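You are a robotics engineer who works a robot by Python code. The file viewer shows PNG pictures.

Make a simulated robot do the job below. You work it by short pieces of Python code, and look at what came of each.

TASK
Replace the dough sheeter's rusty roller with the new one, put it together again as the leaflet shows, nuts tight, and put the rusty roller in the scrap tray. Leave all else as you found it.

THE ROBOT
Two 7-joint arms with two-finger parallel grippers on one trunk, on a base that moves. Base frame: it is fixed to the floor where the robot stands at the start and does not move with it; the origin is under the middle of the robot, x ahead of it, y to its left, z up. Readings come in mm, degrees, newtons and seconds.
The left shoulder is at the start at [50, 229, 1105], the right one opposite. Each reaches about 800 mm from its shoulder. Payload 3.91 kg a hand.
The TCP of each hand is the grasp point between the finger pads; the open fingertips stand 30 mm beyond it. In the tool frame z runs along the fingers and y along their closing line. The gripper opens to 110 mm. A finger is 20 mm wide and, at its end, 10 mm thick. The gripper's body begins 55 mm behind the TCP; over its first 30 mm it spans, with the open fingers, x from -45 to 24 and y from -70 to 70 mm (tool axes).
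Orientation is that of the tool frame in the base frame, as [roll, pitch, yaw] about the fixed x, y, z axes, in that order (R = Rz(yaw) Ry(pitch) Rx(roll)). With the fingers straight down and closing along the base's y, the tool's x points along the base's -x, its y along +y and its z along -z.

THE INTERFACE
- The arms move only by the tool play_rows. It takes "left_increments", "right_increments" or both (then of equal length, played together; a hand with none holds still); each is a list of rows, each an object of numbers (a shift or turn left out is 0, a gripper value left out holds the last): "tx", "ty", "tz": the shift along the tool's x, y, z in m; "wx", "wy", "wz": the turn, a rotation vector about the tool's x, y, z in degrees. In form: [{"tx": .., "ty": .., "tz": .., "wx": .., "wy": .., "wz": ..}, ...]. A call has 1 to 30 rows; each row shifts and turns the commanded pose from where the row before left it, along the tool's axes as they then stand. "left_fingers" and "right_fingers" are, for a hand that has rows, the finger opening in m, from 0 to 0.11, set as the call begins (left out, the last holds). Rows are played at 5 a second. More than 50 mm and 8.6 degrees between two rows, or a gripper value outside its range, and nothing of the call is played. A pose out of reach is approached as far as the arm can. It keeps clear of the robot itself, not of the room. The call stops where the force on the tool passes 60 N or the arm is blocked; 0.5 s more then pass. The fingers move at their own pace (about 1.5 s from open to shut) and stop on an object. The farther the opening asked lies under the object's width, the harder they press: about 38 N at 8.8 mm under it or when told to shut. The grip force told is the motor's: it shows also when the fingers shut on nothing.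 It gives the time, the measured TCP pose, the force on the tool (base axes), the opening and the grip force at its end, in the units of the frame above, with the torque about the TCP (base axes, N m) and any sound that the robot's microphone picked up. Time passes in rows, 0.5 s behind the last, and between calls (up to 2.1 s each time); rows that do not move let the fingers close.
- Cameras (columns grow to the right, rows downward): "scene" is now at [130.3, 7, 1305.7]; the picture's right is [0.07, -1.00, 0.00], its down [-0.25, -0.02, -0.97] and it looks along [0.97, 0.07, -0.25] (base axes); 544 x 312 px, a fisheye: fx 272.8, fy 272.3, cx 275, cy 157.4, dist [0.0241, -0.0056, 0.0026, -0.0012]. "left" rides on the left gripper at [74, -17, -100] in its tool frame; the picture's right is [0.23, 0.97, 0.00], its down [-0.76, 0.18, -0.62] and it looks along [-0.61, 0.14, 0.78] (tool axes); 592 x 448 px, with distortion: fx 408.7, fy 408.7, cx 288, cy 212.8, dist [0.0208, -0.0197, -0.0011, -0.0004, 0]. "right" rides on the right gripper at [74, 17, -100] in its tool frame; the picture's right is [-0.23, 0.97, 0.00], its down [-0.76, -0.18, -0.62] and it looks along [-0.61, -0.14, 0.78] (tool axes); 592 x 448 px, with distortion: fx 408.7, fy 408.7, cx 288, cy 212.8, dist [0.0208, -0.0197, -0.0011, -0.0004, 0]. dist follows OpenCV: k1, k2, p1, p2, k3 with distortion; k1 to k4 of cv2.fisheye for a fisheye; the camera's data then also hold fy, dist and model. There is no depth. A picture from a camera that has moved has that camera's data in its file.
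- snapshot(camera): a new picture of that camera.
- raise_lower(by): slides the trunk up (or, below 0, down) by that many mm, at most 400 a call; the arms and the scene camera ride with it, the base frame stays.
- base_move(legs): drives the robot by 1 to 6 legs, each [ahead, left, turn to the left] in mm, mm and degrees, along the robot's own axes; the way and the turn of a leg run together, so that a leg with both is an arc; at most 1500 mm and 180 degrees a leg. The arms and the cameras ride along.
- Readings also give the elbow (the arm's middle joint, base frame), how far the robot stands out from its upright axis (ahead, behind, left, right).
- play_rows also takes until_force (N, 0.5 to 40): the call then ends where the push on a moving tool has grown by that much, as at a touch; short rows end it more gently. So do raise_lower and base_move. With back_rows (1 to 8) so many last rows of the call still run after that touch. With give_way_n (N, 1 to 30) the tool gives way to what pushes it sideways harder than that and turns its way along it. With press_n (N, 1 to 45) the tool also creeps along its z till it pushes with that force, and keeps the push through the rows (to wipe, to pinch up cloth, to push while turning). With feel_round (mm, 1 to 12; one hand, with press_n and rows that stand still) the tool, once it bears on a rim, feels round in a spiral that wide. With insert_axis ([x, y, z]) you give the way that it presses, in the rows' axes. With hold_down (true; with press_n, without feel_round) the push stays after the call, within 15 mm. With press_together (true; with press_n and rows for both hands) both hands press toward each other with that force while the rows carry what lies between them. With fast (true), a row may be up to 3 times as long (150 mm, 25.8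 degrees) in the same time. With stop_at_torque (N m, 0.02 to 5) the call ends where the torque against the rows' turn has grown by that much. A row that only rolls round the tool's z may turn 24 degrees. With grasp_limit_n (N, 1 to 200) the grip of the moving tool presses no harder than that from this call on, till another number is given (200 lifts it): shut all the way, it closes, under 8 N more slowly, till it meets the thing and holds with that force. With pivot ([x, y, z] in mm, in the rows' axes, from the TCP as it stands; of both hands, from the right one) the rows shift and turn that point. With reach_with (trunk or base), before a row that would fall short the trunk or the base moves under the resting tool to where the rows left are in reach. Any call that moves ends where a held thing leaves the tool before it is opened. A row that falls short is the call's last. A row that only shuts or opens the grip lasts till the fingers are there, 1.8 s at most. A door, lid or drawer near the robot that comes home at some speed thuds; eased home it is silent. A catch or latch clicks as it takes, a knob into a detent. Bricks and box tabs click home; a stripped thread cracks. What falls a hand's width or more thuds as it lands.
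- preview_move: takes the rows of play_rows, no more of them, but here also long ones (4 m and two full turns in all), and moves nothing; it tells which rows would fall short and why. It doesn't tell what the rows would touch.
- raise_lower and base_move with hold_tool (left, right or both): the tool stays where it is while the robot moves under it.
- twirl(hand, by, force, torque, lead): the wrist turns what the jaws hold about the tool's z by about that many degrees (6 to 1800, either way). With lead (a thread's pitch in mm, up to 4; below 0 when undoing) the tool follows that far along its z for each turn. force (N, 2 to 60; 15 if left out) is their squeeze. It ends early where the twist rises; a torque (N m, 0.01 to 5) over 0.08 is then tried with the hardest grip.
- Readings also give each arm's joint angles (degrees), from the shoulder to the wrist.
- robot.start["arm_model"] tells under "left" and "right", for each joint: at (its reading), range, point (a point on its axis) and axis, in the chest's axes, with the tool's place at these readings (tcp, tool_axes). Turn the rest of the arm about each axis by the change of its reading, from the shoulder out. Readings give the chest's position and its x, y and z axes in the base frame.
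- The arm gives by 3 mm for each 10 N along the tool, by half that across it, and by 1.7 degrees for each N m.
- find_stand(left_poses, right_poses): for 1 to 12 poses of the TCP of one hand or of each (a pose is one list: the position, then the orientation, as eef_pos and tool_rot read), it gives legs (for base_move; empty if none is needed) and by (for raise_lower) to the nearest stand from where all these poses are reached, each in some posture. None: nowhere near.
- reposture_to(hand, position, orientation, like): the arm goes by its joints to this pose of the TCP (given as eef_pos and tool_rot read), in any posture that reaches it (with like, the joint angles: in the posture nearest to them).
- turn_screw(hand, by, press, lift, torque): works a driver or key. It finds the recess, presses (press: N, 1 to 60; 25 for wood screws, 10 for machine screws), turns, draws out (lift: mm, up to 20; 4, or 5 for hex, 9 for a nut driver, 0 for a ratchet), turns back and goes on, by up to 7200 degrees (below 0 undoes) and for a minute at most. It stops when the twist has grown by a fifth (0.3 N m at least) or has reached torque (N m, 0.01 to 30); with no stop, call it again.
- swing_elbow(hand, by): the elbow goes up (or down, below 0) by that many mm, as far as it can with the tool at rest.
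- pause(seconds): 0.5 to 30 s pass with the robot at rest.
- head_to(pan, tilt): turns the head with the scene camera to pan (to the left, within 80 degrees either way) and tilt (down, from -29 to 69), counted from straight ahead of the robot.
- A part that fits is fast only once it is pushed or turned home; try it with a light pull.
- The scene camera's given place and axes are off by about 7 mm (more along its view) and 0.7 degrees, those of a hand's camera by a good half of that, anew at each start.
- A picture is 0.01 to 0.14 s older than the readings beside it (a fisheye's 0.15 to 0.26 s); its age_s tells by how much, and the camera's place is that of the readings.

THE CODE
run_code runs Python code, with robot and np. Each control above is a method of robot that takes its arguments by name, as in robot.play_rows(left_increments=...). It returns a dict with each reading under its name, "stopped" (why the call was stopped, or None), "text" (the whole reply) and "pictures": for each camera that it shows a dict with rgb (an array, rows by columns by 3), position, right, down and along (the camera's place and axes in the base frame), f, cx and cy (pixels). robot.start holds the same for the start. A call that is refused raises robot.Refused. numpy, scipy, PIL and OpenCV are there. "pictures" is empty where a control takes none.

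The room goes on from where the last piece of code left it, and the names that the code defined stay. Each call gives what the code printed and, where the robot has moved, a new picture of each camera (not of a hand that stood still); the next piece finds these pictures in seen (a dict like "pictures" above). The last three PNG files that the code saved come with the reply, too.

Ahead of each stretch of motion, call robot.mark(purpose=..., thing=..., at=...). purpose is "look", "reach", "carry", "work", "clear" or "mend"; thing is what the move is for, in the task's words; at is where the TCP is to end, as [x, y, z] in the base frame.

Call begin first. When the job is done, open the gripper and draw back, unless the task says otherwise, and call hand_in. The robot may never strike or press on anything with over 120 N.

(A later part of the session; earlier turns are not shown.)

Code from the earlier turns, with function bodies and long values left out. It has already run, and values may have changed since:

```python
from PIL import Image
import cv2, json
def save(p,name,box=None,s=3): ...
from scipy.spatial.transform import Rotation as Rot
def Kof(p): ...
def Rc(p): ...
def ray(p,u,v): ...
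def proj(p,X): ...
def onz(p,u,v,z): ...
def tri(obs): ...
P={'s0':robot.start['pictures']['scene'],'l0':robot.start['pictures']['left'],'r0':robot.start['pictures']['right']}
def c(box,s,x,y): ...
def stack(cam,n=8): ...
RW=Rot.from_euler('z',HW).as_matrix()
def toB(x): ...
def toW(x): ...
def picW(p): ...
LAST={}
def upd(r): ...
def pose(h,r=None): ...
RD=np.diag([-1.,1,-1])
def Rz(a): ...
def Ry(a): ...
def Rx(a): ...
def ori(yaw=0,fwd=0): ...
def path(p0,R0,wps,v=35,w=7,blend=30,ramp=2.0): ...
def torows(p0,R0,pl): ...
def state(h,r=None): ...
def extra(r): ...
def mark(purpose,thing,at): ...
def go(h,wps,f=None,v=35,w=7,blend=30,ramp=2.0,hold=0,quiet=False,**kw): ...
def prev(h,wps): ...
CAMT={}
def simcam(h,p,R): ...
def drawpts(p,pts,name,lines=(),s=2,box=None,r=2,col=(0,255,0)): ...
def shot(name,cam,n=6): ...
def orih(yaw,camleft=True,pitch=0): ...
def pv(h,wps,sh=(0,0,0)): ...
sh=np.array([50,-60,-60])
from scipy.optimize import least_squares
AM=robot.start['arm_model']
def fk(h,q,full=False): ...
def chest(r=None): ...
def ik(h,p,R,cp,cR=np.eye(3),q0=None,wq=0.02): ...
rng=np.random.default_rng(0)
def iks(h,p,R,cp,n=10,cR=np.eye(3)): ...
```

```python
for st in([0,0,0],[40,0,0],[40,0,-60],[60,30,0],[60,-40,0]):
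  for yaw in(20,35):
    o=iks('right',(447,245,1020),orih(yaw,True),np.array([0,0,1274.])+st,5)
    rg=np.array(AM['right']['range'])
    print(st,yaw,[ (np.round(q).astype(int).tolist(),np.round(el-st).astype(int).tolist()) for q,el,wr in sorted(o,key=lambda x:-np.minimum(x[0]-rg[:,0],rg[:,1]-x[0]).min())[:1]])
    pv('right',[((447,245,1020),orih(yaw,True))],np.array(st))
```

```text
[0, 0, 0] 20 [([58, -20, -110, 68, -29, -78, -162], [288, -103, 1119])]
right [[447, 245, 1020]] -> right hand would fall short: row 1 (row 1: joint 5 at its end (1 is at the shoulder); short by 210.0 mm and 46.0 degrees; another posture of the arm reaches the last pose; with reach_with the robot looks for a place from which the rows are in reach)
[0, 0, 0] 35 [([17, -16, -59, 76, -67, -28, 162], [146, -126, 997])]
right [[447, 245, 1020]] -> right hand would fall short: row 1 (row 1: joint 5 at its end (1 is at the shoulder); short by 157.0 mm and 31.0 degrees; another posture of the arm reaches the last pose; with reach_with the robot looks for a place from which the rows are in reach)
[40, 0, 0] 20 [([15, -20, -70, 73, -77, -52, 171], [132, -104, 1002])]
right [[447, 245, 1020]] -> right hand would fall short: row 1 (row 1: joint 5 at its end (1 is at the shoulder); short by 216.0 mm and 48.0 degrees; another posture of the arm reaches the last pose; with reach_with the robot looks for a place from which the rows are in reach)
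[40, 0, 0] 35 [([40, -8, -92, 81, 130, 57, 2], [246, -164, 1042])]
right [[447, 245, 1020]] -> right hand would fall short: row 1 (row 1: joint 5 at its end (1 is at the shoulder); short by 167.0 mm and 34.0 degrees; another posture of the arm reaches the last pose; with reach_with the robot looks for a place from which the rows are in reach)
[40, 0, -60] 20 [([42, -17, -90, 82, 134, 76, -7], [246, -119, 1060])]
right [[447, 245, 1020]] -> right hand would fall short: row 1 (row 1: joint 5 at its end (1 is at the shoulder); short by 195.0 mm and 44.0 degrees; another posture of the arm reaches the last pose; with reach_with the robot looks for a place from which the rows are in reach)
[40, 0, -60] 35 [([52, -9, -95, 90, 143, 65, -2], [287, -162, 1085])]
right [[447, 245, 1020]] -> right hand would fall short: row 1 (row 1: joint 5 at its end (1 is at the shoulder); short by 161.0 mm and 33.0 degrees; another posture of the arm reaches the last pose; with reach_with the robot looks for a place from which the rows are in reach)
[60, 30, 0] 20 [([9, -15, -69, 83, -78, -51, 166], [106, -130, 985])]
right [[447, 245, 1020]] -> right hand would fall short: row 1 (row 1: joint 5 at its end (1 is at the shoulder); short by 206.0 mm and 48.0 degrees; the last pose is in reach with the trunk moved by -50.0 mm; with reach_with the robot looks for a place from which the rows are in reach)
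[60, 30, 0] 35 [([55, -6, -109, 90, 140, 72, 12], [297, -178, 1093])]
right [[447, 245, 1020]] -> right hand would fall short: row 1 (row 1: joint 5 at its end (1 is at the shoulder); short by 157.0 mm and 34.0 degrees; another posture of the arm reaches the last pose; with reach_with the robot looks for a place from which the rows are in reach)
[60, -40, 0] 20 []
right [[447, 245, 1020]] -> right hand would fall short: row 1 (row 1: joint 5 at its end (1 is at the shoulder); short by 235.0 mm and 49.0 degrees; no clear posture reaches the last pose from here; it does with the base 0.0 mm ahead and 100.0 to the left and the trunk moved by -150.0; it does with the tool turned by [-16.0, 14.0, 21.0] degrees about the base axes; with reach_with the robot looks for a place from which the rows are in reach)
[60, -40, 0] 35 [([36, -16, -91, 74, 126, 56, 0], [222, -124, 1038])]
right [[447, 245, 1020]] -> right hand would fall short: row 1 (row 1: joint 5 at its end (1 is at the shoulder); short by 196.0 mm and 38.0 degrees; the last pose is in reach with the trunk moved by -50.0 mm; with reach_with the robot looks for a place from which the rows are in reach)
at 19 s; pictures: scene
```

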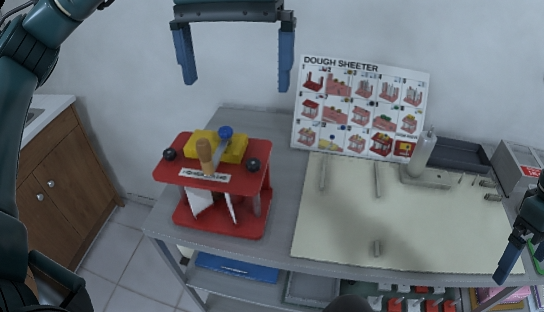

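```python
def logpose(name,h):
    P[name]['pose']=pose(h);P[name]['q']=list(LAST[h+'_joint angles']);P[name]['chest']=chest()
def shot(name,cam,n=6):
    ps=[]
    for i in range(n):
        r=upd(robot.snapshot(camera=cam));ps.append(r['pictures'][cam])
    p=dict(ps[-1]);p['rgb']=np.mean([q['rgb'].astype(float) for q in ps],0).round().astype(np.uint8)
    p=picW(p);p['cam']=cam;P[name]=p
    if cam!='scene': logpose(name,cam)
    return p
for k in P: P[k]['cam']={'s':'scene','l':'left','r':'right'}[k[0]]
mark('reach','blue nut',(536,218,1190))
r=upd(robot.base_move(legs=[[45,0,0]]));print(r['stopped'],r['robot x, y, heading'])
r=upd(robot.raise_lower(by=-60));print(r['stopped'],chest())
shot('l7','left')
r=go('left',[((530,215,1215),ori(90))],w=8)
shot('l8','left');shot('s8','scene')
for k in('l7','l8'):
    p,R=P[k]['pose'];print(R.T@(P[k]['position']-p))
save(P['l7'],'a.png',None,2);save(P['l8'],'b.png',None,2)
```

```text
None [400.7, -468.7, 27.8]
None (array([  44.7,    0.4, 1215.2]), array([[ 1.,  0., -0.],
       [-0.,  1.,  0.],
       [ 0., -0.,  1.]]))
left p=[ 529.8  214.7 1213.9] rpy=[ 0.1  0.2 90.2] F=[ 0.4 -0.2 -0.2] T=[ 0.02 -0.02 -0.01] open=110.0 grip=0.0 J=[ 123.3   39.4 -104.6   85.4  -65.    99.2  -44.8] t=24.9 | stop: None | left joints allow a turn about the tool's z of: [130.0, -230.0]
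[ 74.5 -15.6 -99.1]
[ 72.1 -18.  -99.1]
at 25 s; pictures: scene, right, left, a.png, b.png
```

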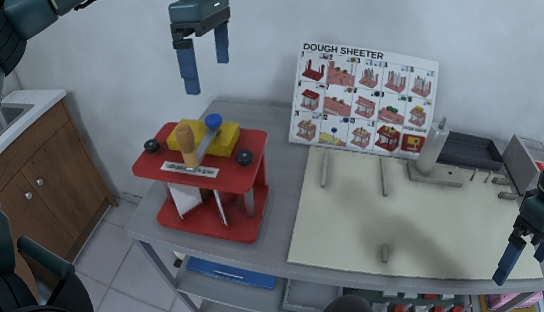

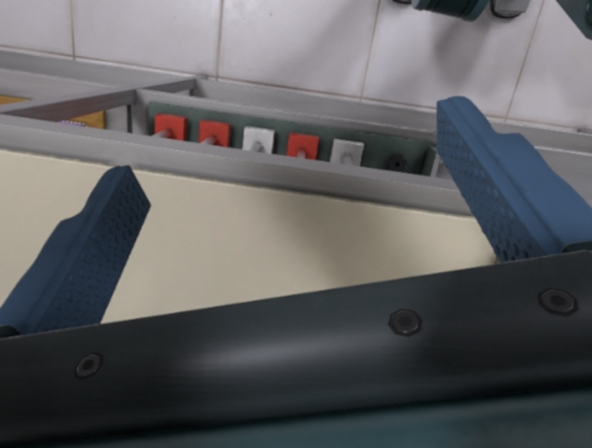

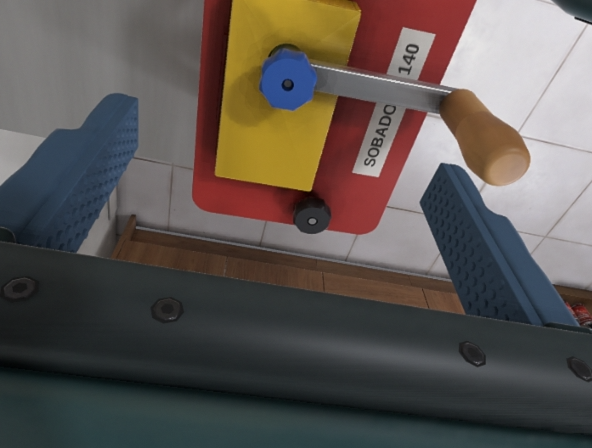

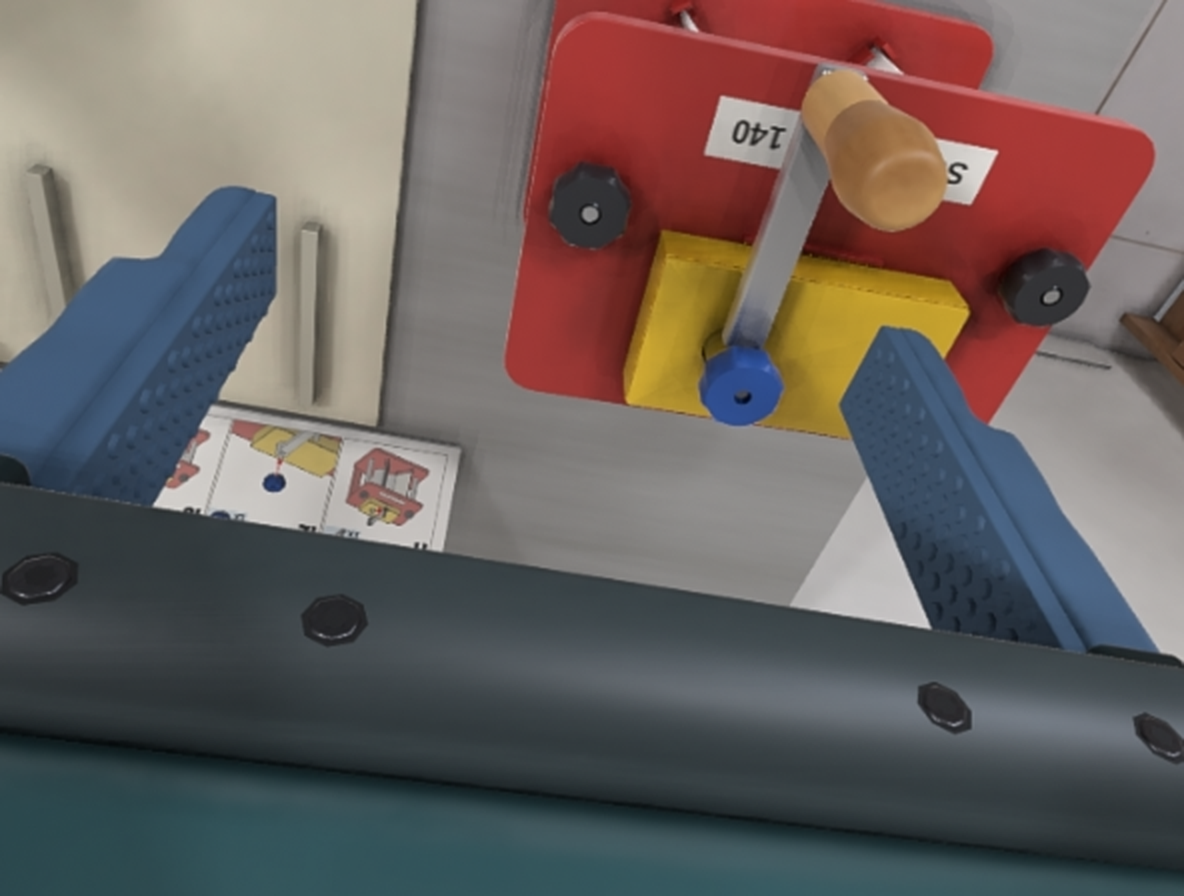

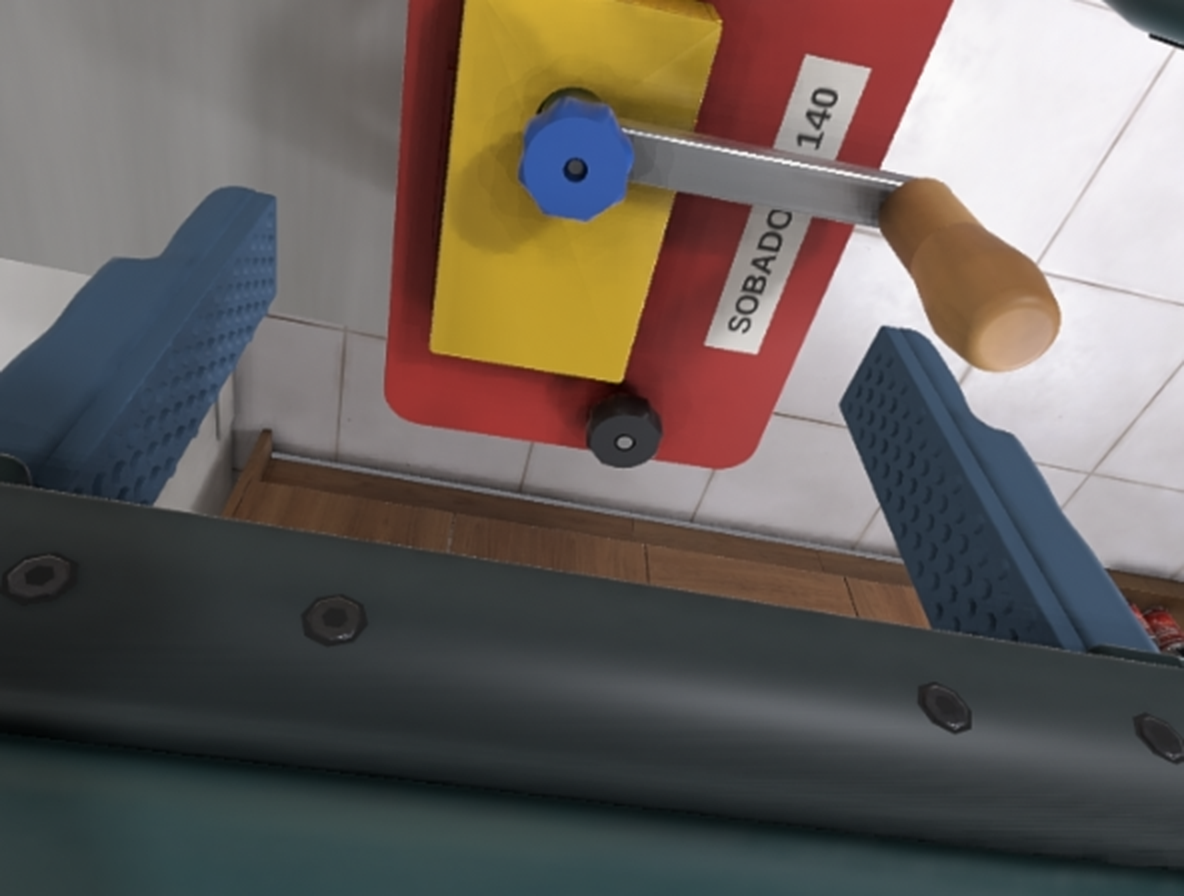

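```python
OBS={}
def ob(pic,name,u,v): OBS[(pic,name)]=(float(u),float(v))
def obc(pic,box,s,d):
    for n,q in d.items(): ob(pic,n,*c(box,s,*q))
obc('l3',(230,0),4.5,dict(blue=(517,888),nutR=(238,557),nutL=(1092,706),covFR=(378,634),covFL=(940,730),covBR=(314,905),covBL=(822,980),labFR=(473,346),labFL=(986,442),labBR=(448,448),labBL=(943,538)))
obc('l7',(0,0),2,dict(blue=(742,396),nutR=(590,214),nutL=(1051,296),covFR=(662,253),covFL=(970,313),covBR=(626,403),labFR=(720,96),labFL=(997,151),labBR=(705,155),labBL=(972,205),matBL=(378,426),leafBL=(461,447)))
obc('l8',(0,0),2,dict(blue=(576,168),nutL=(624,442),covFR=(721,20),covFL=(623,381),covBL=(431,353),labFR=(871,68),labFL=(758,353),labBR=(807,55),labBL=(705,346)))
obc('l3',(0,60),4,dict(matBL=(775,603),leafBL=(922,645)))
def montage(keys,name,r=9,s=10,cols=7,extra=None):
    tiles=[]
    for k in keys:
        u,v=OBS[k];im=P[k[0]]['rgb'];n=2*r*s
        M=np.array([[1/s,0,u-(n/2-0.5)/s],[0,1/s,v-(n/2-0.5)/s]]);t=cv2.warpAffine(im,M,(n,n),flags=cv2.INTER_CUBIC|cv2.WARP_INVERSE_MAP)
        for a,b in(((n//2-12,n//2),(n//2-4,n//2)),((n//2+4,n//2),(n//2+12,n//2)),((n//2,n//2-12),(n//2,n//2-4)),((n//2,n//2+4),(n//2,n//2+12))): cv2.line(t,a,b,(0,255,0),1)
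        cv2.putText(t,k[0]+' '+k[1],(2,14),0,0.5,(0,255,255),1);tiles.append(t)
    while len(tiles)%cols: tiles.append(tiles[0]*0)
    Image.fromarray(np.vstack([np.hstack(tiles[i:i+cols]) for i in range(0,len(tiles),cols)])).save(name)
montage(list(OBS),'a.png')
save(P['l8'],'b.png',(90,80,160,170),12);save(P['l8'],'c.png',(405,150,485,230),12)
```

```text
at 25 s; pictures: a.png, b.png, c.png
```

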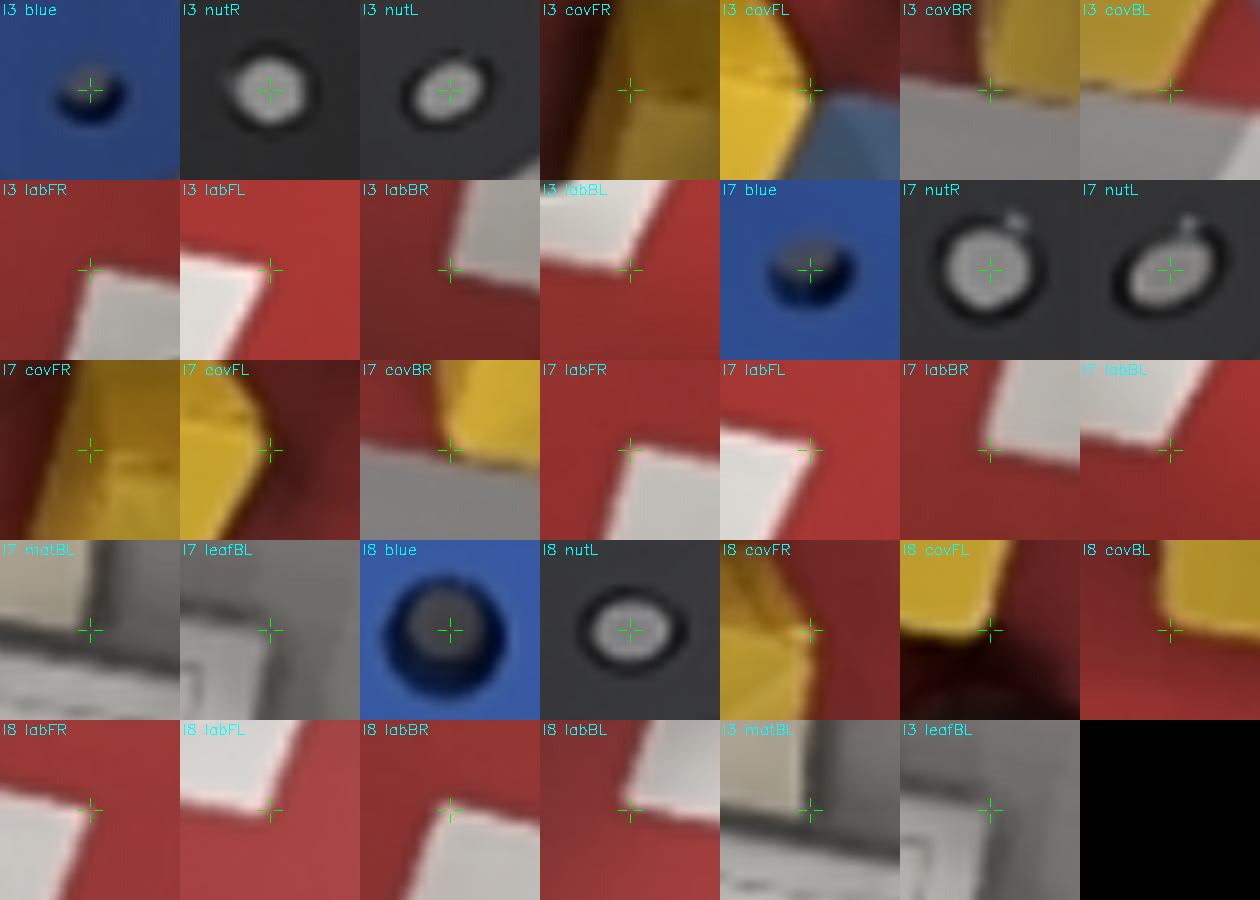

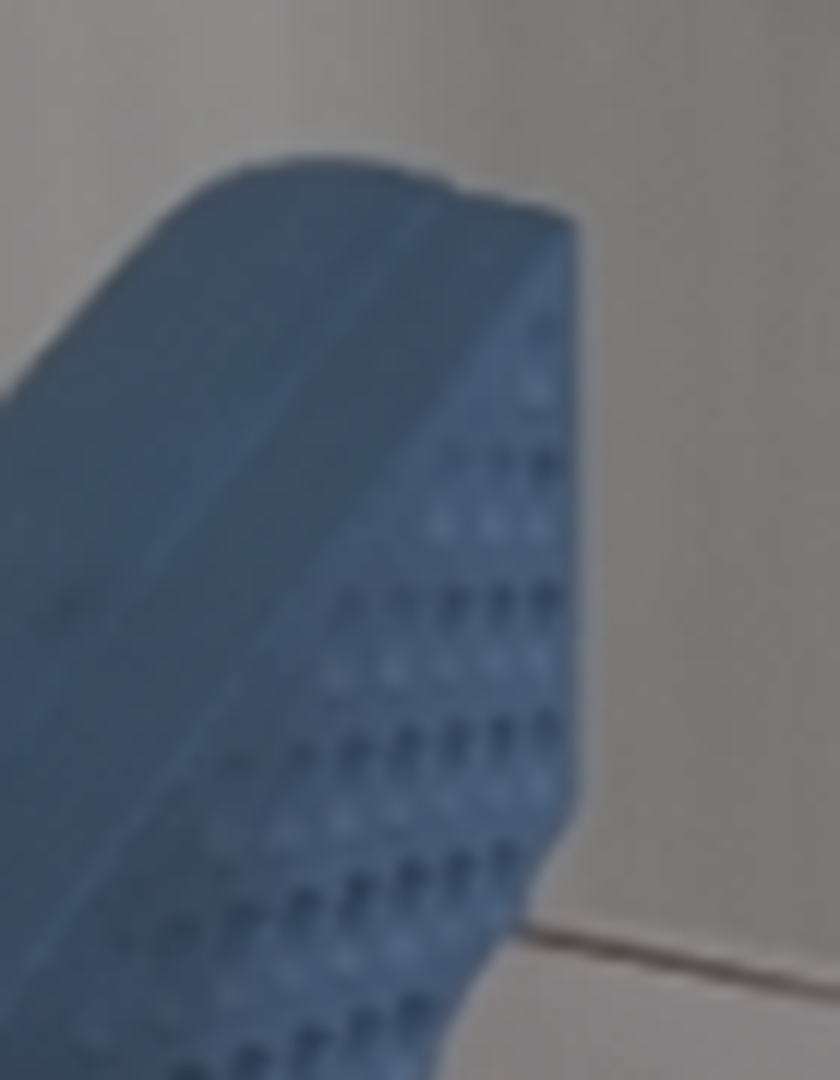

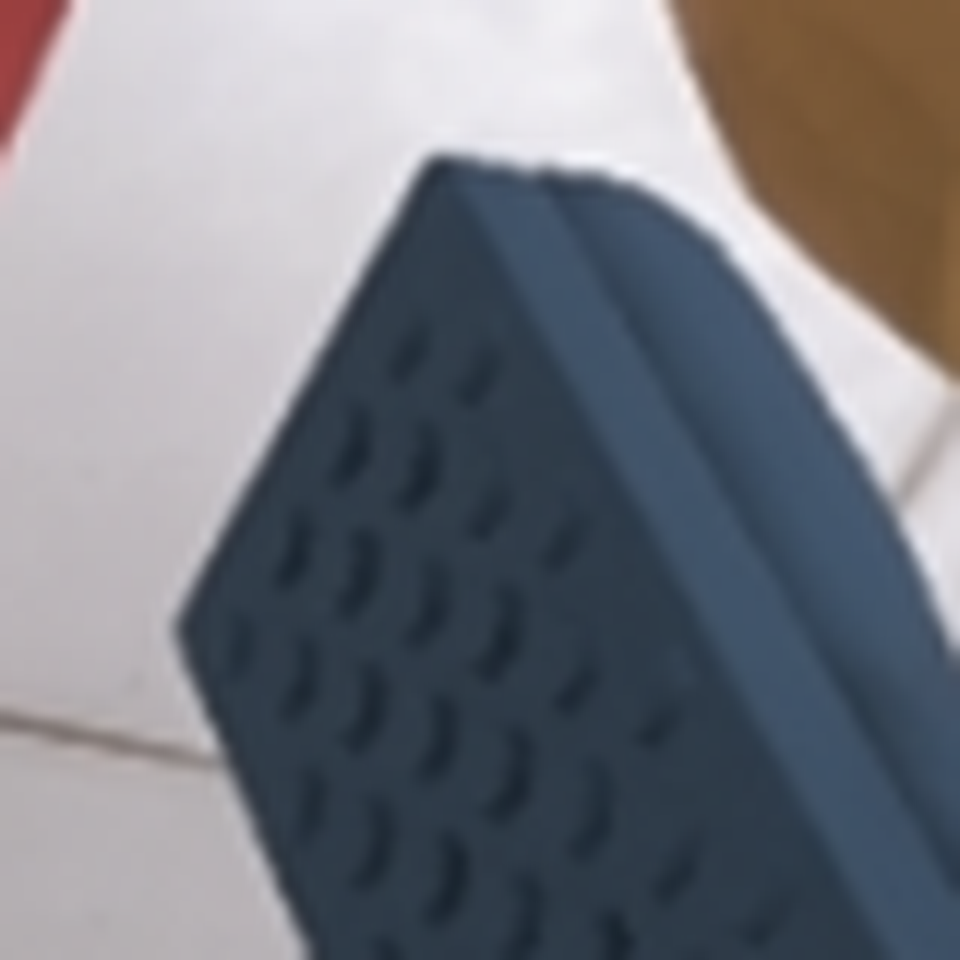

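```python
def adj(pic,d):
    for n,(a,b) in d.items(): u,v=OBS[(pic,n)];OBS[(pic,n)]=(u+a,v+b)
adj('l3',dict(blue=(0,.3),nutR=(0,.3),nutL=(-.1,.1),labFR=(0,-.3),labFL=(-.1,-.4),labBR=(-.3,.3),labBL=(-.8,0),matBL=(-.7,.2),leafBL=(.2,.2),covFR=(-.3,1.6),covFL=(0,.6),covBR=(-.5,.3),covBL=(-.4,.6)))
adj('l7',dict(blue=(.1,.3),nutR=(-.2,.1),nutL=(0,.4),labFR=(.2,-.5),labFL=(.6,-.7),labBR=(-.7,-.2),labBL=(-.6,-.3),matBL=(-.7,-.4),leafBL=(0,-.2),covFR=(1.8,.2),covFL=(-.2,-.5),covBR=(0,.2)))
adj('l8',dict(blue=(-.5,.7),nutL=(.2,.1),labFR=(.1,-.2),labFL=(-.5,.6),labBR=(-.9,-.9),labBL=(-.6,-.6),covFR=(.2,1),covFL=(-.8,.8),covBL=(-.7,-.2)))
FING={'left':[((1,-1),c((90,80),12,578,215)),((-1,-1),c((90,80),12,578,815)),((1,1),c((405,150),12,432,153)),((-1,1),c((405,150),12,172,630))]}
# nominal mounts
NOM={}
for h in('left','right'):
    ks=[k for k in P if P[k]['cam']==h and 'pose' in P[k]]
    if h=='right':
        Rm=RW@np.eye(3);R0=Rot.from_euler('xyz',robot.start['right_tool_rot'],degrees=True).as_matrix()
        NOM[h]=(np.array([74,17,-100.]),NOM['left'][1]*np.array([[-1,1,1],[1,-1,-1],[-1,1,1]]))
    else:
        M=Rot.from_matrix([P[k]['pose'][1].T@Rc(P[k]).T for k in ks]+[CAMT[h][1]]).mean().as_matrix();NOM[h]=(np.array([74,-17,-100.]),M)
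    print(np.array2string(NOM[h][1],precision=4))
def toolcam(h,d=np.zeros(6)):
    q=dict(P['l3' if h=='left' else 'r3']);t,M=NOM[h];q['position']=t+M@d[:3];M=M@Rot.from_rotvec(np.radians(d[3:])).as_matrix();q['right'],q['down'],q['along']=M.T;return q
for (sx,sy),uv in FING['left']: print(proj(toolcam('left'),[10*sx,55*sy,30]),np.array(uv))
CAL={k:np.zeros(6) for k in('left','right','scene')};DP={}
def cam(k,cal=None,dp=None):
    p=P[k];d=(CAL[p['cam']] if cal is None else cal)+(DP.get(k,np.zeros(6)) if dp is None else dp)
    q=dict(p);M=Rot.from_matrix(Rc(p).T).as_matrix();q['position']=p['position']+M@d[:3];M=M@Rot.from_rotvec(np.radians(d[3:])).as_matrix();q['right'],q['down'],q['along']=M.T;return q
PT={}
def BA(sp=0.3,sr=0.05,usef=True,verbose=True,planes=()):
    names=sorted({n for _,n in OBS if sum(1 for k in OBS if k[1]==n)>=2});pics=sorted({k for k,n in OBS if n in names});cams=['left','right','scene']
    X0=[tri([(cam(k),*OBS[(k,m)]) for k,m in OBS if m==n])[0] for n in names]
    x0=np.r_[np.concatenate([CAL[h] for h in cams]),np.zeros(6*len(pics)),np.ravel(X0),[10,55,30]]
    by={k:[(names.index(n),OBS[(kk,n)]) for kk,n in OBS if kk==k and n in names] for k in pics}
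    def f(x,info=False):
        cal={h:x[6*i:6*i+6] for i,h in enumerate(cams)};dp=x[18:18+6*len(pics)].reshape(-1,6);X=x[18+6*len(pics):-3].reshape(-1,3);fg=x[-3:]
        res=[];inf={}
        for i,k in enumerate(pics):
            e=proj(cam(k,cal[P[k]['cam']],dp[i]),X[[a for a,_ in by[k]]])-np.array([b for _,b in by[k]]);res.append(e.ravel()/0.4);inf[k]=e
        for h in cams: res.append(cal[h]/(np.array([5,5,7,.5,.5,.5])*(1 if h=='scene' else .55)))
        res.append((dp/np.array([sp]*3+[sr]*3)).ravel())
        res.append((fg-[10,55,30])/[0.7,0.4,0.7])
        if usef:
            for h in FING:
                e=proj(toolcam(h,cal[h]),[[fg[0]*s[0],fg[1]*s[1],fg[2]] for s,_ in FING[h]])-np.array([b for _,b in FING[h]]);res.append(e.ravel()/0.5);inf['f'+h]=e
        for pl in planes:
            z=X[[names.index(n) for n in pl if n in names],2];res.append((z-z.mean())/0.2)
        return (cal,dp,X,fg,inf) if info else np.concatenate(res)
    s=least_squares(f,x0,loss='soft_l1',f_scale=2.0,x_scale='jac');cal,dp,X,fg,inf=f(s.x,True)
    cov=np.linalg.pinv(s.jac.T@s.jac);sd=np.sqrt(np.diag(cov))
    for h in cams: CAL[h]=cal[h].copy()
    for i,k in enumerate(pics): DP[k]=dp[i].copy()
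    for i,n in enumerate(names): PT[n]=X[i].copy()
    if verbose:
        with np.printoptions(precision=2):
            print('cost',s.cost,'finger',fg)
            for i,h in enumerate(cams): print(h,cal[h],sd[6*i:6*i+6])
            for k in inf: print(k,'rms %.2f max %.2f'%(np.sqrt((inf[k]**2).mean()),abs(inf[k]).max()),DP.get(k,''))
        for i,n in enumerate(names): print(n,X[i],sd[18+6*len(pics)+3*i:][:3])
PL=[('labFR','labFL','labBR','labBL'),('covFR','covFL','covBR','covBL'),('nutL','nutR')]
BA(usef=False,planes=PL);BA(planes=PL)
```

```text
[[ 0.2278 -0.7619 -0.6063]
 [ 0.9737  0.1785  0.1415]
 [ 0.0004 -0.6226  0.7825]]
[[-0.2278 -0.7619 -0.6063]
 [ 0.9737 -0.1785 -0.1415]
 [-0.0004 -0.6226  0.7825]]
[[131.4  94.3]] [137.7  97.5]
[[131.8 146.6]] [137.7 147.5]
[[439.1 160.2]] [440.5 162.3]
[[416.3 202.5]] [418.9 202. ]
cost 16.700548191716294 finger [10. 55. 30.]
left [-0.64 -1.59 -2.5   0.05 -0.15 -0.06] [1.33 2.31 3.   0.15 0.19 0.24]
right [-0. -0.  0.  0. -0. -0.] [2.75 2.75 3.85 0.28 0.28 0.28]
scene [ 0. -0.  0. -0.  0.  0.] [5.  5.  7.  0.5 0.5 0.5]
l3 rms 0.19 max 0.68 [-0.09 -0.05  0.05  0.01 -0.03  0.03]
l7 rms 0.53 max 2.48 [ 0.1   0.07 -0.1  -0.01  0.03 -0.04]
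l8 rms 0.13 max 0.28 [-0.02 -0.04  0.03  0.   -0.01  0.01]
blue [ 530.3  221.2 1096.5] [0.9 0.6 4.1]
covBL [ 563.3  312.4 1062.7] [1.2 1.1 4.2]
covBR [ 568.2  186.6 1062.8] [1.2 0.8 4.2]
covFL [ 491.8  309.  1062.8] [0.7 1.  4.2]
covFR [ 496.9  183.3 1062.7] [0.7 0.6 4.2]
labBL [ 458.7  300.5 1038. ] [0.6 0.8 4.2]
labBR [ 463.1  190.2 1038. ] [0.5 0.5 4.2]
labFL [ 436.4  299.7 1038. ] [0.6 0.8 4.2]
labFR [ 440.8  189.3 1038. ] [0.5 0.5 4.2]
leafBL [984.5 121.4 625.6] [195.7   3.  229. ]
matBL [768.3  55.7 869.8] [55.5  8.1 65.9]
nutL [ 481.2  341.5 1056.8] [0.8 1.2 4.2]
nutR [ 488.5  151.1 1056.8] [0.7 0.8 4.2]
cost 19.633230071475396 finger [ 9.73 55.53 30.09]
left [-1.27  0.17 -3.29  0.08 -0.04 -0.  ] [0.39 0.58 1.16 0.15 0.12 0.09]
right [ 0. -0. -0. -0. -0.  0.] [2.75 2.75 3.85 0.28 0.28 0.28]
scene [ 0. -0. -0. -0. -0.  0.] [5.  5.  7.  0.5 0.5 0.5]
l3 rms 0.19 max 0.59 [-0.05 -0.06  0.09  0.01 -0.02  0.02]
l7 rms 0.56 max 2.58 [ 0.26  0.03 -0.1  -0.01  0.05 -0.04]
l8 rms 0.15 max 0.29 [-0.02 -0.15 -0.13  0.01 -0.01  0.01]
fleft rms 0.20 max 0.39 
blue [ 530.4  221.4 1099. ] [0.4 0.5 1.3]
covBL [ 563.1  312.3 1065.4] [0.6 0.8 1.5]
covBR [ 568.   186.9 1065.4] [0.7 0.6 1.5]
covFL [ 492.   309.  1065.5] [0.5 0.7 1.5]
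covFR [ 497.   183.6 1065.4] [0.4 0.4 1.5]
labBL [ 458.9  300.5 1040.7] [0.5 0.6 1.5]
labBR [ 463.3  190.5 1040.8] [0.4 0.4 1.4]
labFL [ 436.6  299.7 1040.7] [0.5 0.6 1.4]
labFR [ 441.1  189.5 1040.7] [0.4 0.4 1.4]
leafBL [993.2 123.  616.6] [200.7   2.5 235.4]
matBL [774.8  55.8 863.6] [56.4  8.1 67.2]
nutL [ 481.3  341.4 1059.5] [0.5 0.8 1.6]
nutR [ 488.6  151.5 1059.5] [0.6 0.5 1.6]
at 25 s; pictures: none, as the robot has not moved
```

```python
def circ(cx,cy,z,r,n=48): a=np.linspace(0,2*np.pi,n+1);return np.c_[cx+r*np.cos(a),cy+r*np.sin(a),np.full(n+1,z)]
SA=2.25;SO=np.array([484.95,246.45,0])
def S(x,y,z): return SO+Rz(SA)@np.array([x,y,z],float)
def toS(p): return Rz(-SA)@(np.array(p,float)-SO)
def view(k,name,box,s,lines=(),pts=(),gam=1.0):
    q=cam(k)
    if gam!=1: q['rgb']=(255*(q['rgb']/255.)**gam).astype(np.uint8)
    drawpts(q,list(pts),name,lines,s,box)
view('l8','a.png',(245,30,475,130),6,gam=0.7)
view('l7','b.png',(330,20,480,220),6,gam=0.7)
view('s8','c.png',(130,100,280,250),7,gam=0.8)
```

```text
at 25 s; pictures: a.png, b.png, c.png
```

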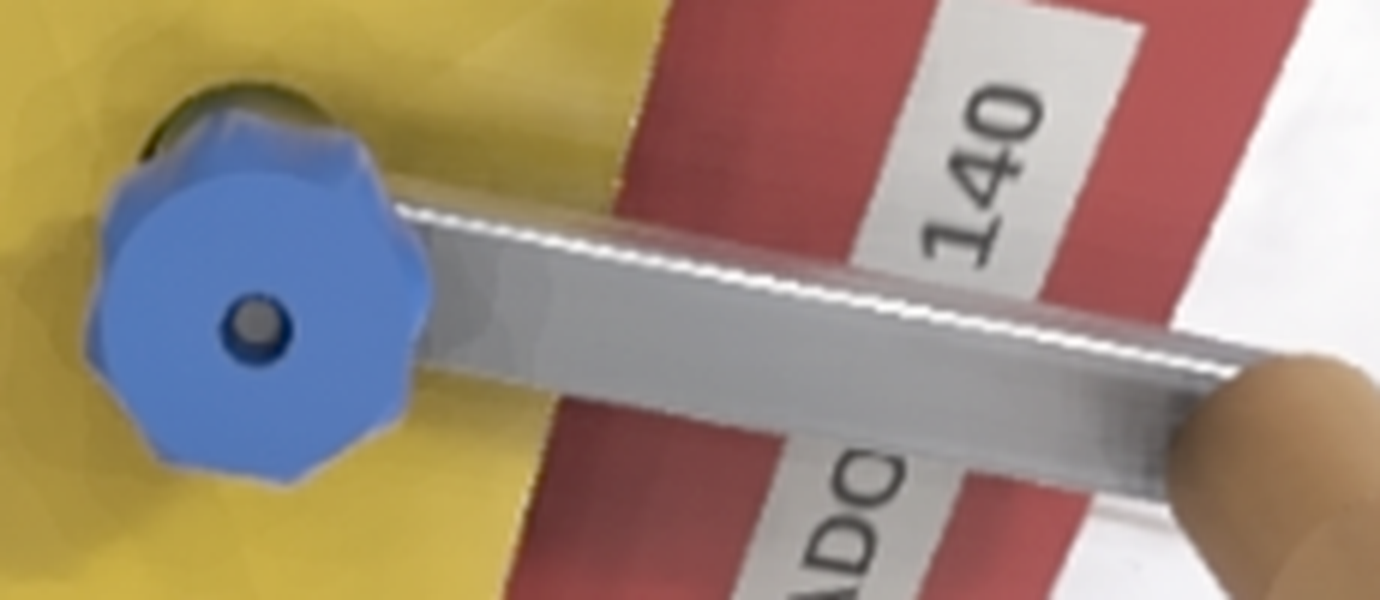

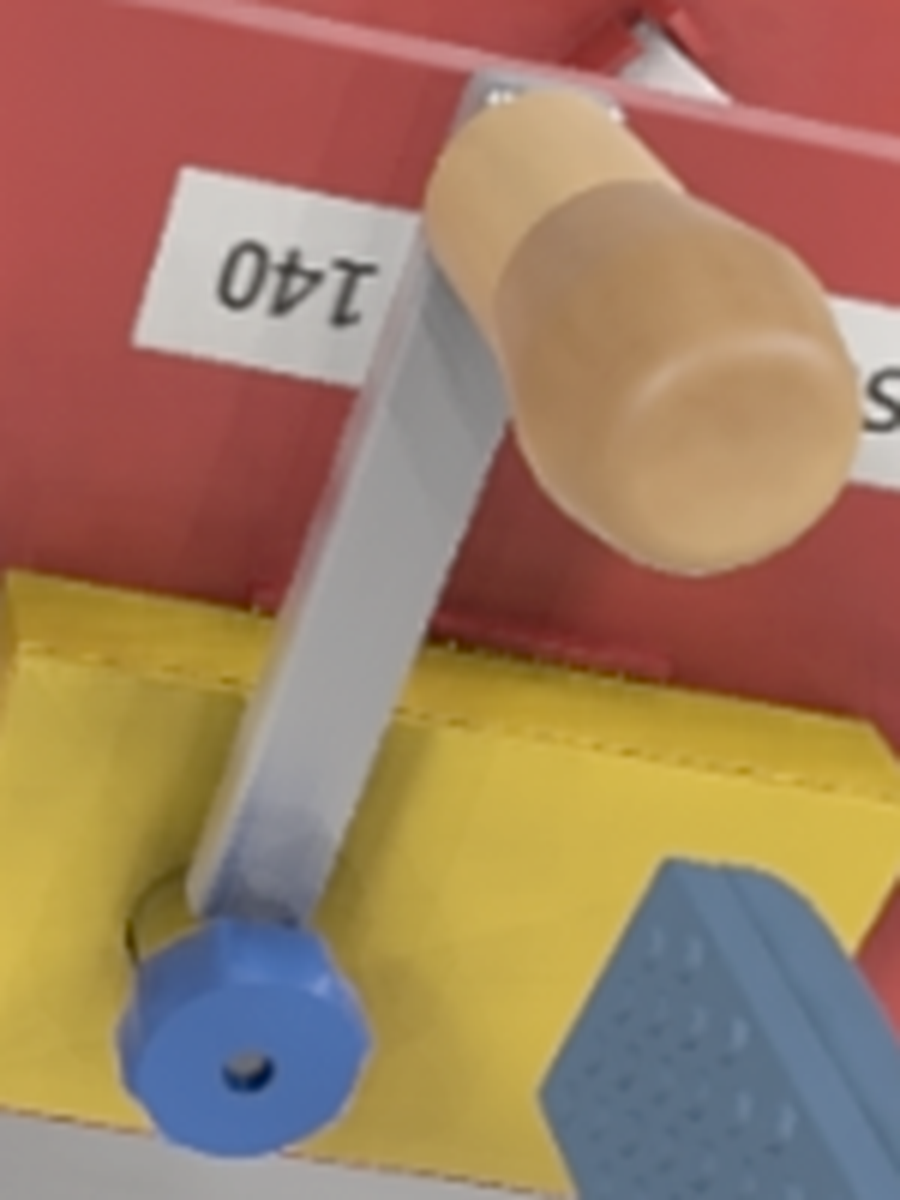

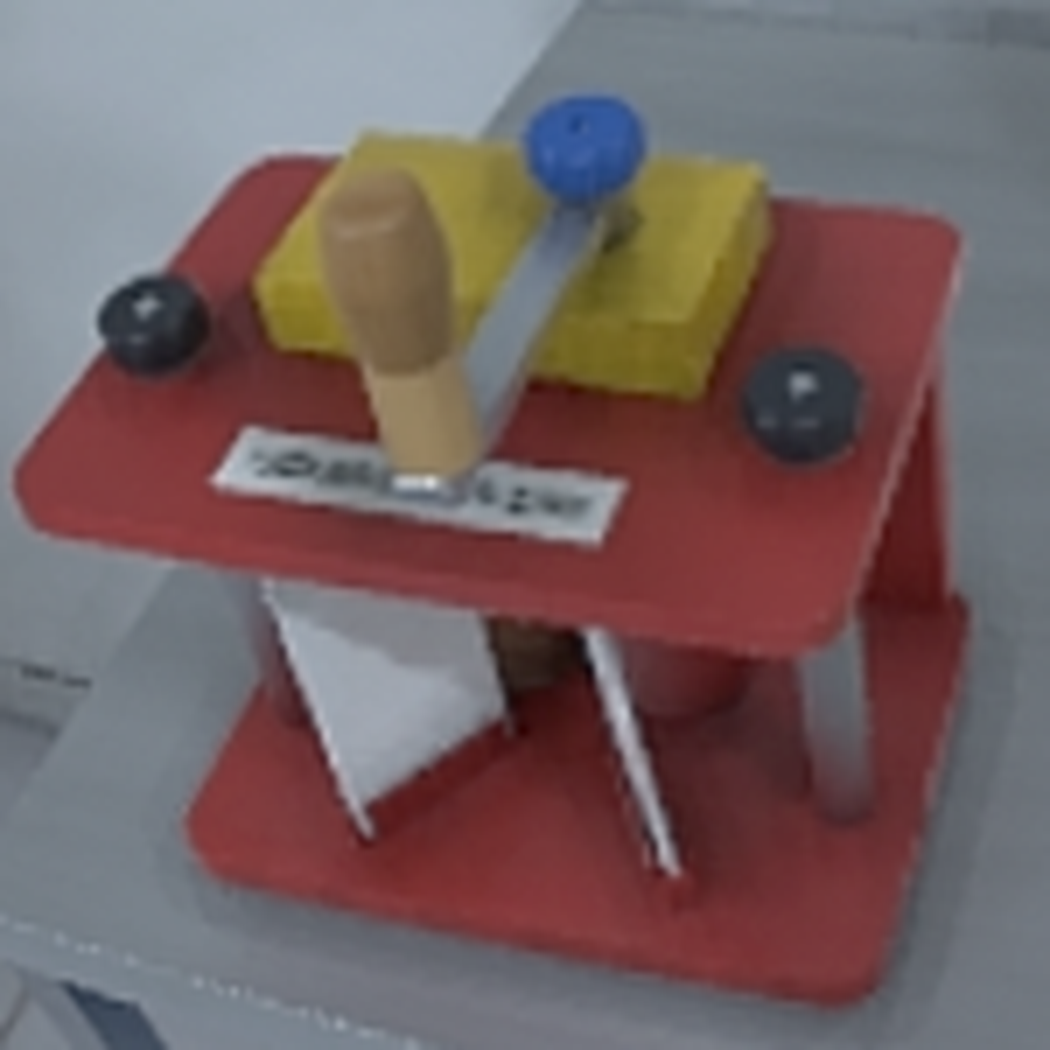

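```python
q=cam('l8');B=PT['blue']
for u in[(160,465),(288,487),(408,412),(432,285),(85,355)]:
    X=onz(q,*c((245,30),6,*u),1096.5);d=X-B;print(np.round(np.degrees(np.arctan2(d[1],d[0]))),np.hypot(*d[:2]))
X=onz(q,*c((245,30),6,255,172),1099);print('top r',X-B)
for z in(1080,1083,1086,1089):
    print(z,'lobe bottom',np.hypot(*(onz(q,*c((245,30),6,228,110),z)-B)[:2]),[toS(onz(q,*c((245,30),6,*u),z)) for u in[(440,218),(425,368),(1150,360),(1130,492)]])
print('grip',tri([(cam('l7'),*c((330,20),6,735,450)),(cam('l8'),*c((0,0),2,1013,325)),(cam('l3'),*c((230,0),4.5,738,540))]))
def tpose(h,k=None):
    p=picW(robot.snapshot(camera=h)['pictures'][h]) if k is None else P[k]
    R=Rot.from_matrix(Rc(p).T).as_matrix()@NOM[h][1].T;return p['position']-R@NOM[h][0],R
for k in('l7','l8'):
    cp,cR=P[k]['chest'];a,b=fk('left',P[k]['q']);print(tpose('left',k)[0],P[k]['pose'][0],cp+cR@a,Rot.from_matrix(tpose('left',k)[1]@RD.T).as_euler('xyz',degrees=True))
```

```text
71.0 16.782697146091056
114.0 16.591354596106477
161.0 16.715637399354474
-156.0 16.121569677806434
26.0 16.08149083245531
top r [  3.3 -13.3   0. ]
1080 lobe bottom 13.538450502444809 [array([  27.9,  -33.5, 1080. ]), array([  25.8,  -19. , 1080. ]), array([ -44.3,  -33.4, 1080. ]), array([ -48.1,  -20. , 1080. ])]
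1083 lobe bottom 14.399182324281606 [array([  28.3,  -34.5, 1083. ]), array([  26.3,  -20.1, 1083. ]), array([ -43. ,  -34.3, 1083. ]), array([ -46.7,  -21.1, 1083. ])]
1086 lobe bottom 15.262212116770922 [array([  28.7,  -35.4, 1086. ]), array([  26.7,  -21.2, 1086. ]), array([ -41.7,  -35.3, 1086. ]), array([ -45.3,  -22.2, 1086. ])]
1089 lobe bottom 16.127170963171523 [array([  29.1,  -36.4, 1089. ]), array([  27.1,  -22.4, 1089. ]), array([ -40.3,  -36.2, 1089. ]), array([ -43.9,  -23.3, 1089. ])]
grip (array([ 425.2,  217. , 1149.3]), [1.150071059832559, 1.1933941236995147, 0.21737661396983554])
[ 438.8  135.8 1249.1] [ 439.3  134.7 1250.1] [ 439.3  134.1 1250.2] [ 0.  -0.1 -0.3]
[ 530.4  216.5 1213. ] [ 529.8  214.7 1213.9] [ 530.3  214.9 1214.5] [ 0.2  0.2 90.3]
at 25 s; pictures: none, as the robot has not moved
```

```python
rpose=pose
def pose(h,r=None): return tpose(h)
def logpose(name,h):
    P[name]['pose']=tpose(h,name);P[name]['q']=list(LAST[h+'_joint angles']);P[name]['chest']=chest()
def prevp(h,wps,**k):
    p0,R0=pose(h);rows=torows(p0,R0,path(p0,R0,wps,**k))
    r=robot.preview_move(**{h+'_increments':rows[:30]});print(len(rows),extra(r));return 'every row is in reach' in r['text']
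def track(h,wps,cp=None,q=None,n=6):
    p0,R0=pose(h);cp=chest()[0] if cp is None else cp;pl=path(p0,R0,wps,ramp=0)
    q=LAST[h+'_joint angles'] if q is None else q
    for i,(p,R) in enumerate(pl):
        q,e,el,wr=ik(h,p,R,cp,q0=q,wq=0.05)
        if i%n==0 or i==len(pl)-1: print(i,p,q,'err %.1f'%e,'elbow',el)
G=np.array([425.2,217,1112.])
for yaw,fw in((45,90),(45,80),(55,85)):
    Rg=ori(yaw,fw);a=Rg[:,2]
    W=[((440,-120,1120),ori(35,45)),(G-80*a,Rg),(G,Rg)]
    prevp('right',W,v=45,w=8)
track('right',W,n=3)
```

```text
19 right hand would fall short: row 11, 12, 13, 16, 17, 18 (row 11: joint 4 at its end (1 is at the shoulder); short by 28.0 mm and 5.0 degrees; another posture of the arm reaches the last pose; with reach_with the robot looks for a place from which the rows are in reach)
19 right hand would fall short: row 11, 15, 16, 17, 18 (row 11: joint 4 at its end (1 is at the shoulder); short by 9.0 mm and 1.0 degrees; another posture of the arm reaches the last pose; with reach_with the robot looks for a place from which the rows are in reach)
19 right hand would fall short: row 12, 15, 16, 17, 18 (row 12: joint 4 at its end (1 is at the shoulder); short by 21.0 mm and 4.0 degrees; another posture of the arm reaches the last pose; with reach_with the robot looks for a place from which the rows are in reach)
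0 [ 356.5 -306.7 1073. ] [  95.5   74.5  -86.5  126.9  -76.7  105.2 -147.6] err 0.0 elbow [ 196.1 -521.4 1225.1]
3 [ 386.1 -240.5 1089.7] [  96.5   71.2  -82.6  133.4  -82.6   90.1 -143.3] err 0.0 elbow [ 212.2 -515.2 1230.1]
6 [ 415.7 -174.4 1106.3] [  94.8   66.5  -80.7  138.7  -96.4   75.2 -136.5] err 0.0 elbow [ 235.7 -504.4 1229.4]
9 [ 435.5 -101.9 1119.7] [  89.7   58.1  -80.8  142.4 -120.3   64.7 -124.6] err 0.1 elbow [ 275.2 -480.8 1216.3]
12 [ 413.9   -2.6 1119.6] [  80.1   40.9  -82.4  144.  -148.9   65.6 -110.5] err 0.1 elbow [ 338.8 -416.  1174.3]
15 [ 391.7   97.  1119.2] [  26.6    7.4  -50.1  136.4 -164.    68.9 -161.5] err 14.0 elbow [ 244.7 -252.9  943.3]
18 [ 405.8  189.2 1115. ] [  25.    -3.7  -53.3  118.8 -164.    50.6 -172. ] err 23.3 elbow [ 235.6 -192.2  939.6]
19 [ 425.2  217.  1112. ] [  28.1   -7.1  -53.9  110.9 -164.    47.2 -172. ] err 23.2 elbow [ 248.8 -173.4  950. ]
at 25 s; pictures: scene
```

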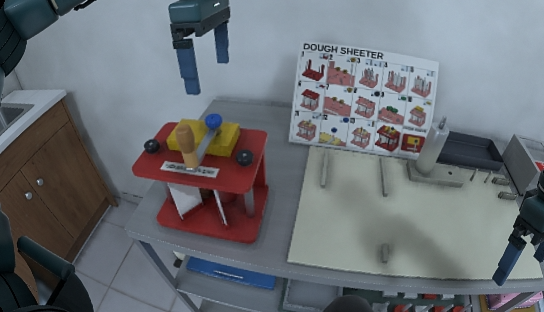

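```python
def jpath(h,q1,n=8,q0=None):
    cp,cR=chest();q0=np.array(LAST[h+'_joint angles'] if q0 is None else q0)
    for t in np.linspace(0,1,n+1):
        a,B,pts=fk(h,q0+(np.array(q1)-q0)*t,True);print('%.2f'%t,'tcp',cp+cR@a,'z',np.array2string(cR@B[:,2],precision=2),'cam',cp+cR@(a+B@NOM[h][0]),'wr',cp+cR@pts[5],'el',cp+cR@pts[3])
Rg=ori(50,88);a=Rg[:,2];pre=G-90*a
cp=chest()[0]
for q0 in([70,10,-90,110,0,-60,70],[50,5,-80,110,-10,-60,80],[80,15,-100,110,10,-70,70]):
    q,e,el,wr=ik('right',pre,Rg,cp,q0=q0,wq=0.01);q2,e2,el2,_=ik('right',G,Rg,cp,q0=q,wq=0.01);print(q,e,el,wr,q2,e2,el2)
q,e,el,wr=ik('right',pre,Rg,cp,q0=[70,10,-90,110,0,-60,70],wq=0.01)
jpath('right',q)
```

```text
[ 61.2  11.  -91.8 130.8 -19.3 -68.3  75.6] 0.004286636523350438 [ 364.2 -267.6 1065. ] [ 245.4    2.6 1121.7] [ 63.9   1.8 -88.9 111.3 -16.2 -58.1  77.6] 0.0007845424750556277 [ 373.6 -217.9 1077.8]
[ 54.5  11.  -87.3 130.8 -19.4 -66.   68.7] 0.004507054955383776 [ 346.1 -267.4 1036. ] [ 245.4    2.6 1121.7] [ 58.    1.5 -84.5 111.3 -16.4 -56.4  70.7] 0.0007779295230844814 [ 358.8 -216.1 1051.2]
[ 69.3  10.4 -97.3 130.8 -18.7 -71.   84. ] 0.004205668367879134 [ 382.4 -264.3 1102.9] [ 245.4    2.6 1121.7] [ 71.2   1.6 -94.3 111.3 -15.6 -60.1  86.1] 0.0007934100129839242 [ 388.  -216.9 1112.6]
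0.00 tcp [ 345.5 -330.1 1069.2] z [-0.29 -0.1  -0.95] cam [ 302.6 -328.2 1187.2] wr [ 400.8 -311.2 1250. ] el [ 190.1 -523.5 1220. ]
0.12 tcp [ 359.5 -219.  1046.7] z [-0.25  0.24 -0.94] cam [ 314.6 -226.9 1163.7] wr [ 407.9 -264.6 1224.7] el [ 230.6 -507.1 1212.1]
0.25 tcp [ 354.6 -110.7 1051.5] z [-0.27  0.57 -0.78] cam [ 330.7 -131.7 1173. ] wr [ 406.  -218.3 1199.4] el [ 267.7 -485.2 1198.9]
0.38 tcp [ 344.   -18.5 1078.2] z [-0.27  0.81 -0.51] cam [ 359.8  -62.6 1194.6] wr [ 395.5 -173.2 1175.6] el [ 300.  -458.2 1181.2]
0.50 tcp [ 339.4   51.4 1114.1] z [-0.2   0.96 -0.21] cam [ 396.9  -22.6 1197.7] wr [ 377.  -130.4 1154.7] el [ 326.6 -426.7 1160. ]
0.62 tcp [ 345.7   99.1 1144. ] z [-0.03  1.    0.03] cam [ 420.3    0.6 1166. ] wr [ 351.4  -90.7 1138. ] el [ 346.6 -391.3 1136.5]
0.75 tcp [ 359.1  128.7 1155.7] z [0.21 0.97 0.15] cam [ 408.    21.7 1111.8] wr [ 319.9  -55.  1126.5] el [ 359.5 -352.6 1111.9]
0.88 tcp [ 369.9  144.  1144.6] z [0.45 0.88 0.12] cam [ 357.6   48.4 1064.1] wr [ 284.1  -23.9 1120.9] el [ 365.  -311.5 1087.6]
1.00 tcp [ 367.9  147.  1115.1] z [ 0.65  0.76 -0.03] cam [ 288.7   79.6 1044.7] wr [ 245.4    1.9 1121.7] el [ 363.3 -268.8 1065. ]
at 25 s; pictures: none, as the robot has not moved
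```

```python
def rpyB(R): return [float(x) for x in Rot.from_matrix(RW@R).as_euler('xyz',degrees=True)]
def repost(h,p,R,like):
    r=upd(robot.reposture_to(hand=h,position=[float(x) for x in toB(p)],orientation=rpyB(R),like=[float(x) for x in like]));print(state(h),r['stopped'],extra(r));return r
mark('reach','crank grip',G)
r=repost('right',pre,Rg,q)
shot('r9','right');shot('s9','scene')
save(P['r9']['rgb'][::-1,::-1].copy(),'a.png',None,2.4)
```

```text
right p=[ 368.3  148.6 1115.4] rpy=[  0.9 -87.9  49.1] F=[ 0.1 -0.2  0.3] T=[0.   0.   0.02] open=110.0 grip=0.0 J=[  83.6    7.2 -107.   130.5  -16.8  -75.2   99. ] t=30.3 None
at 30 s; pictures: scene, right, a.png
```

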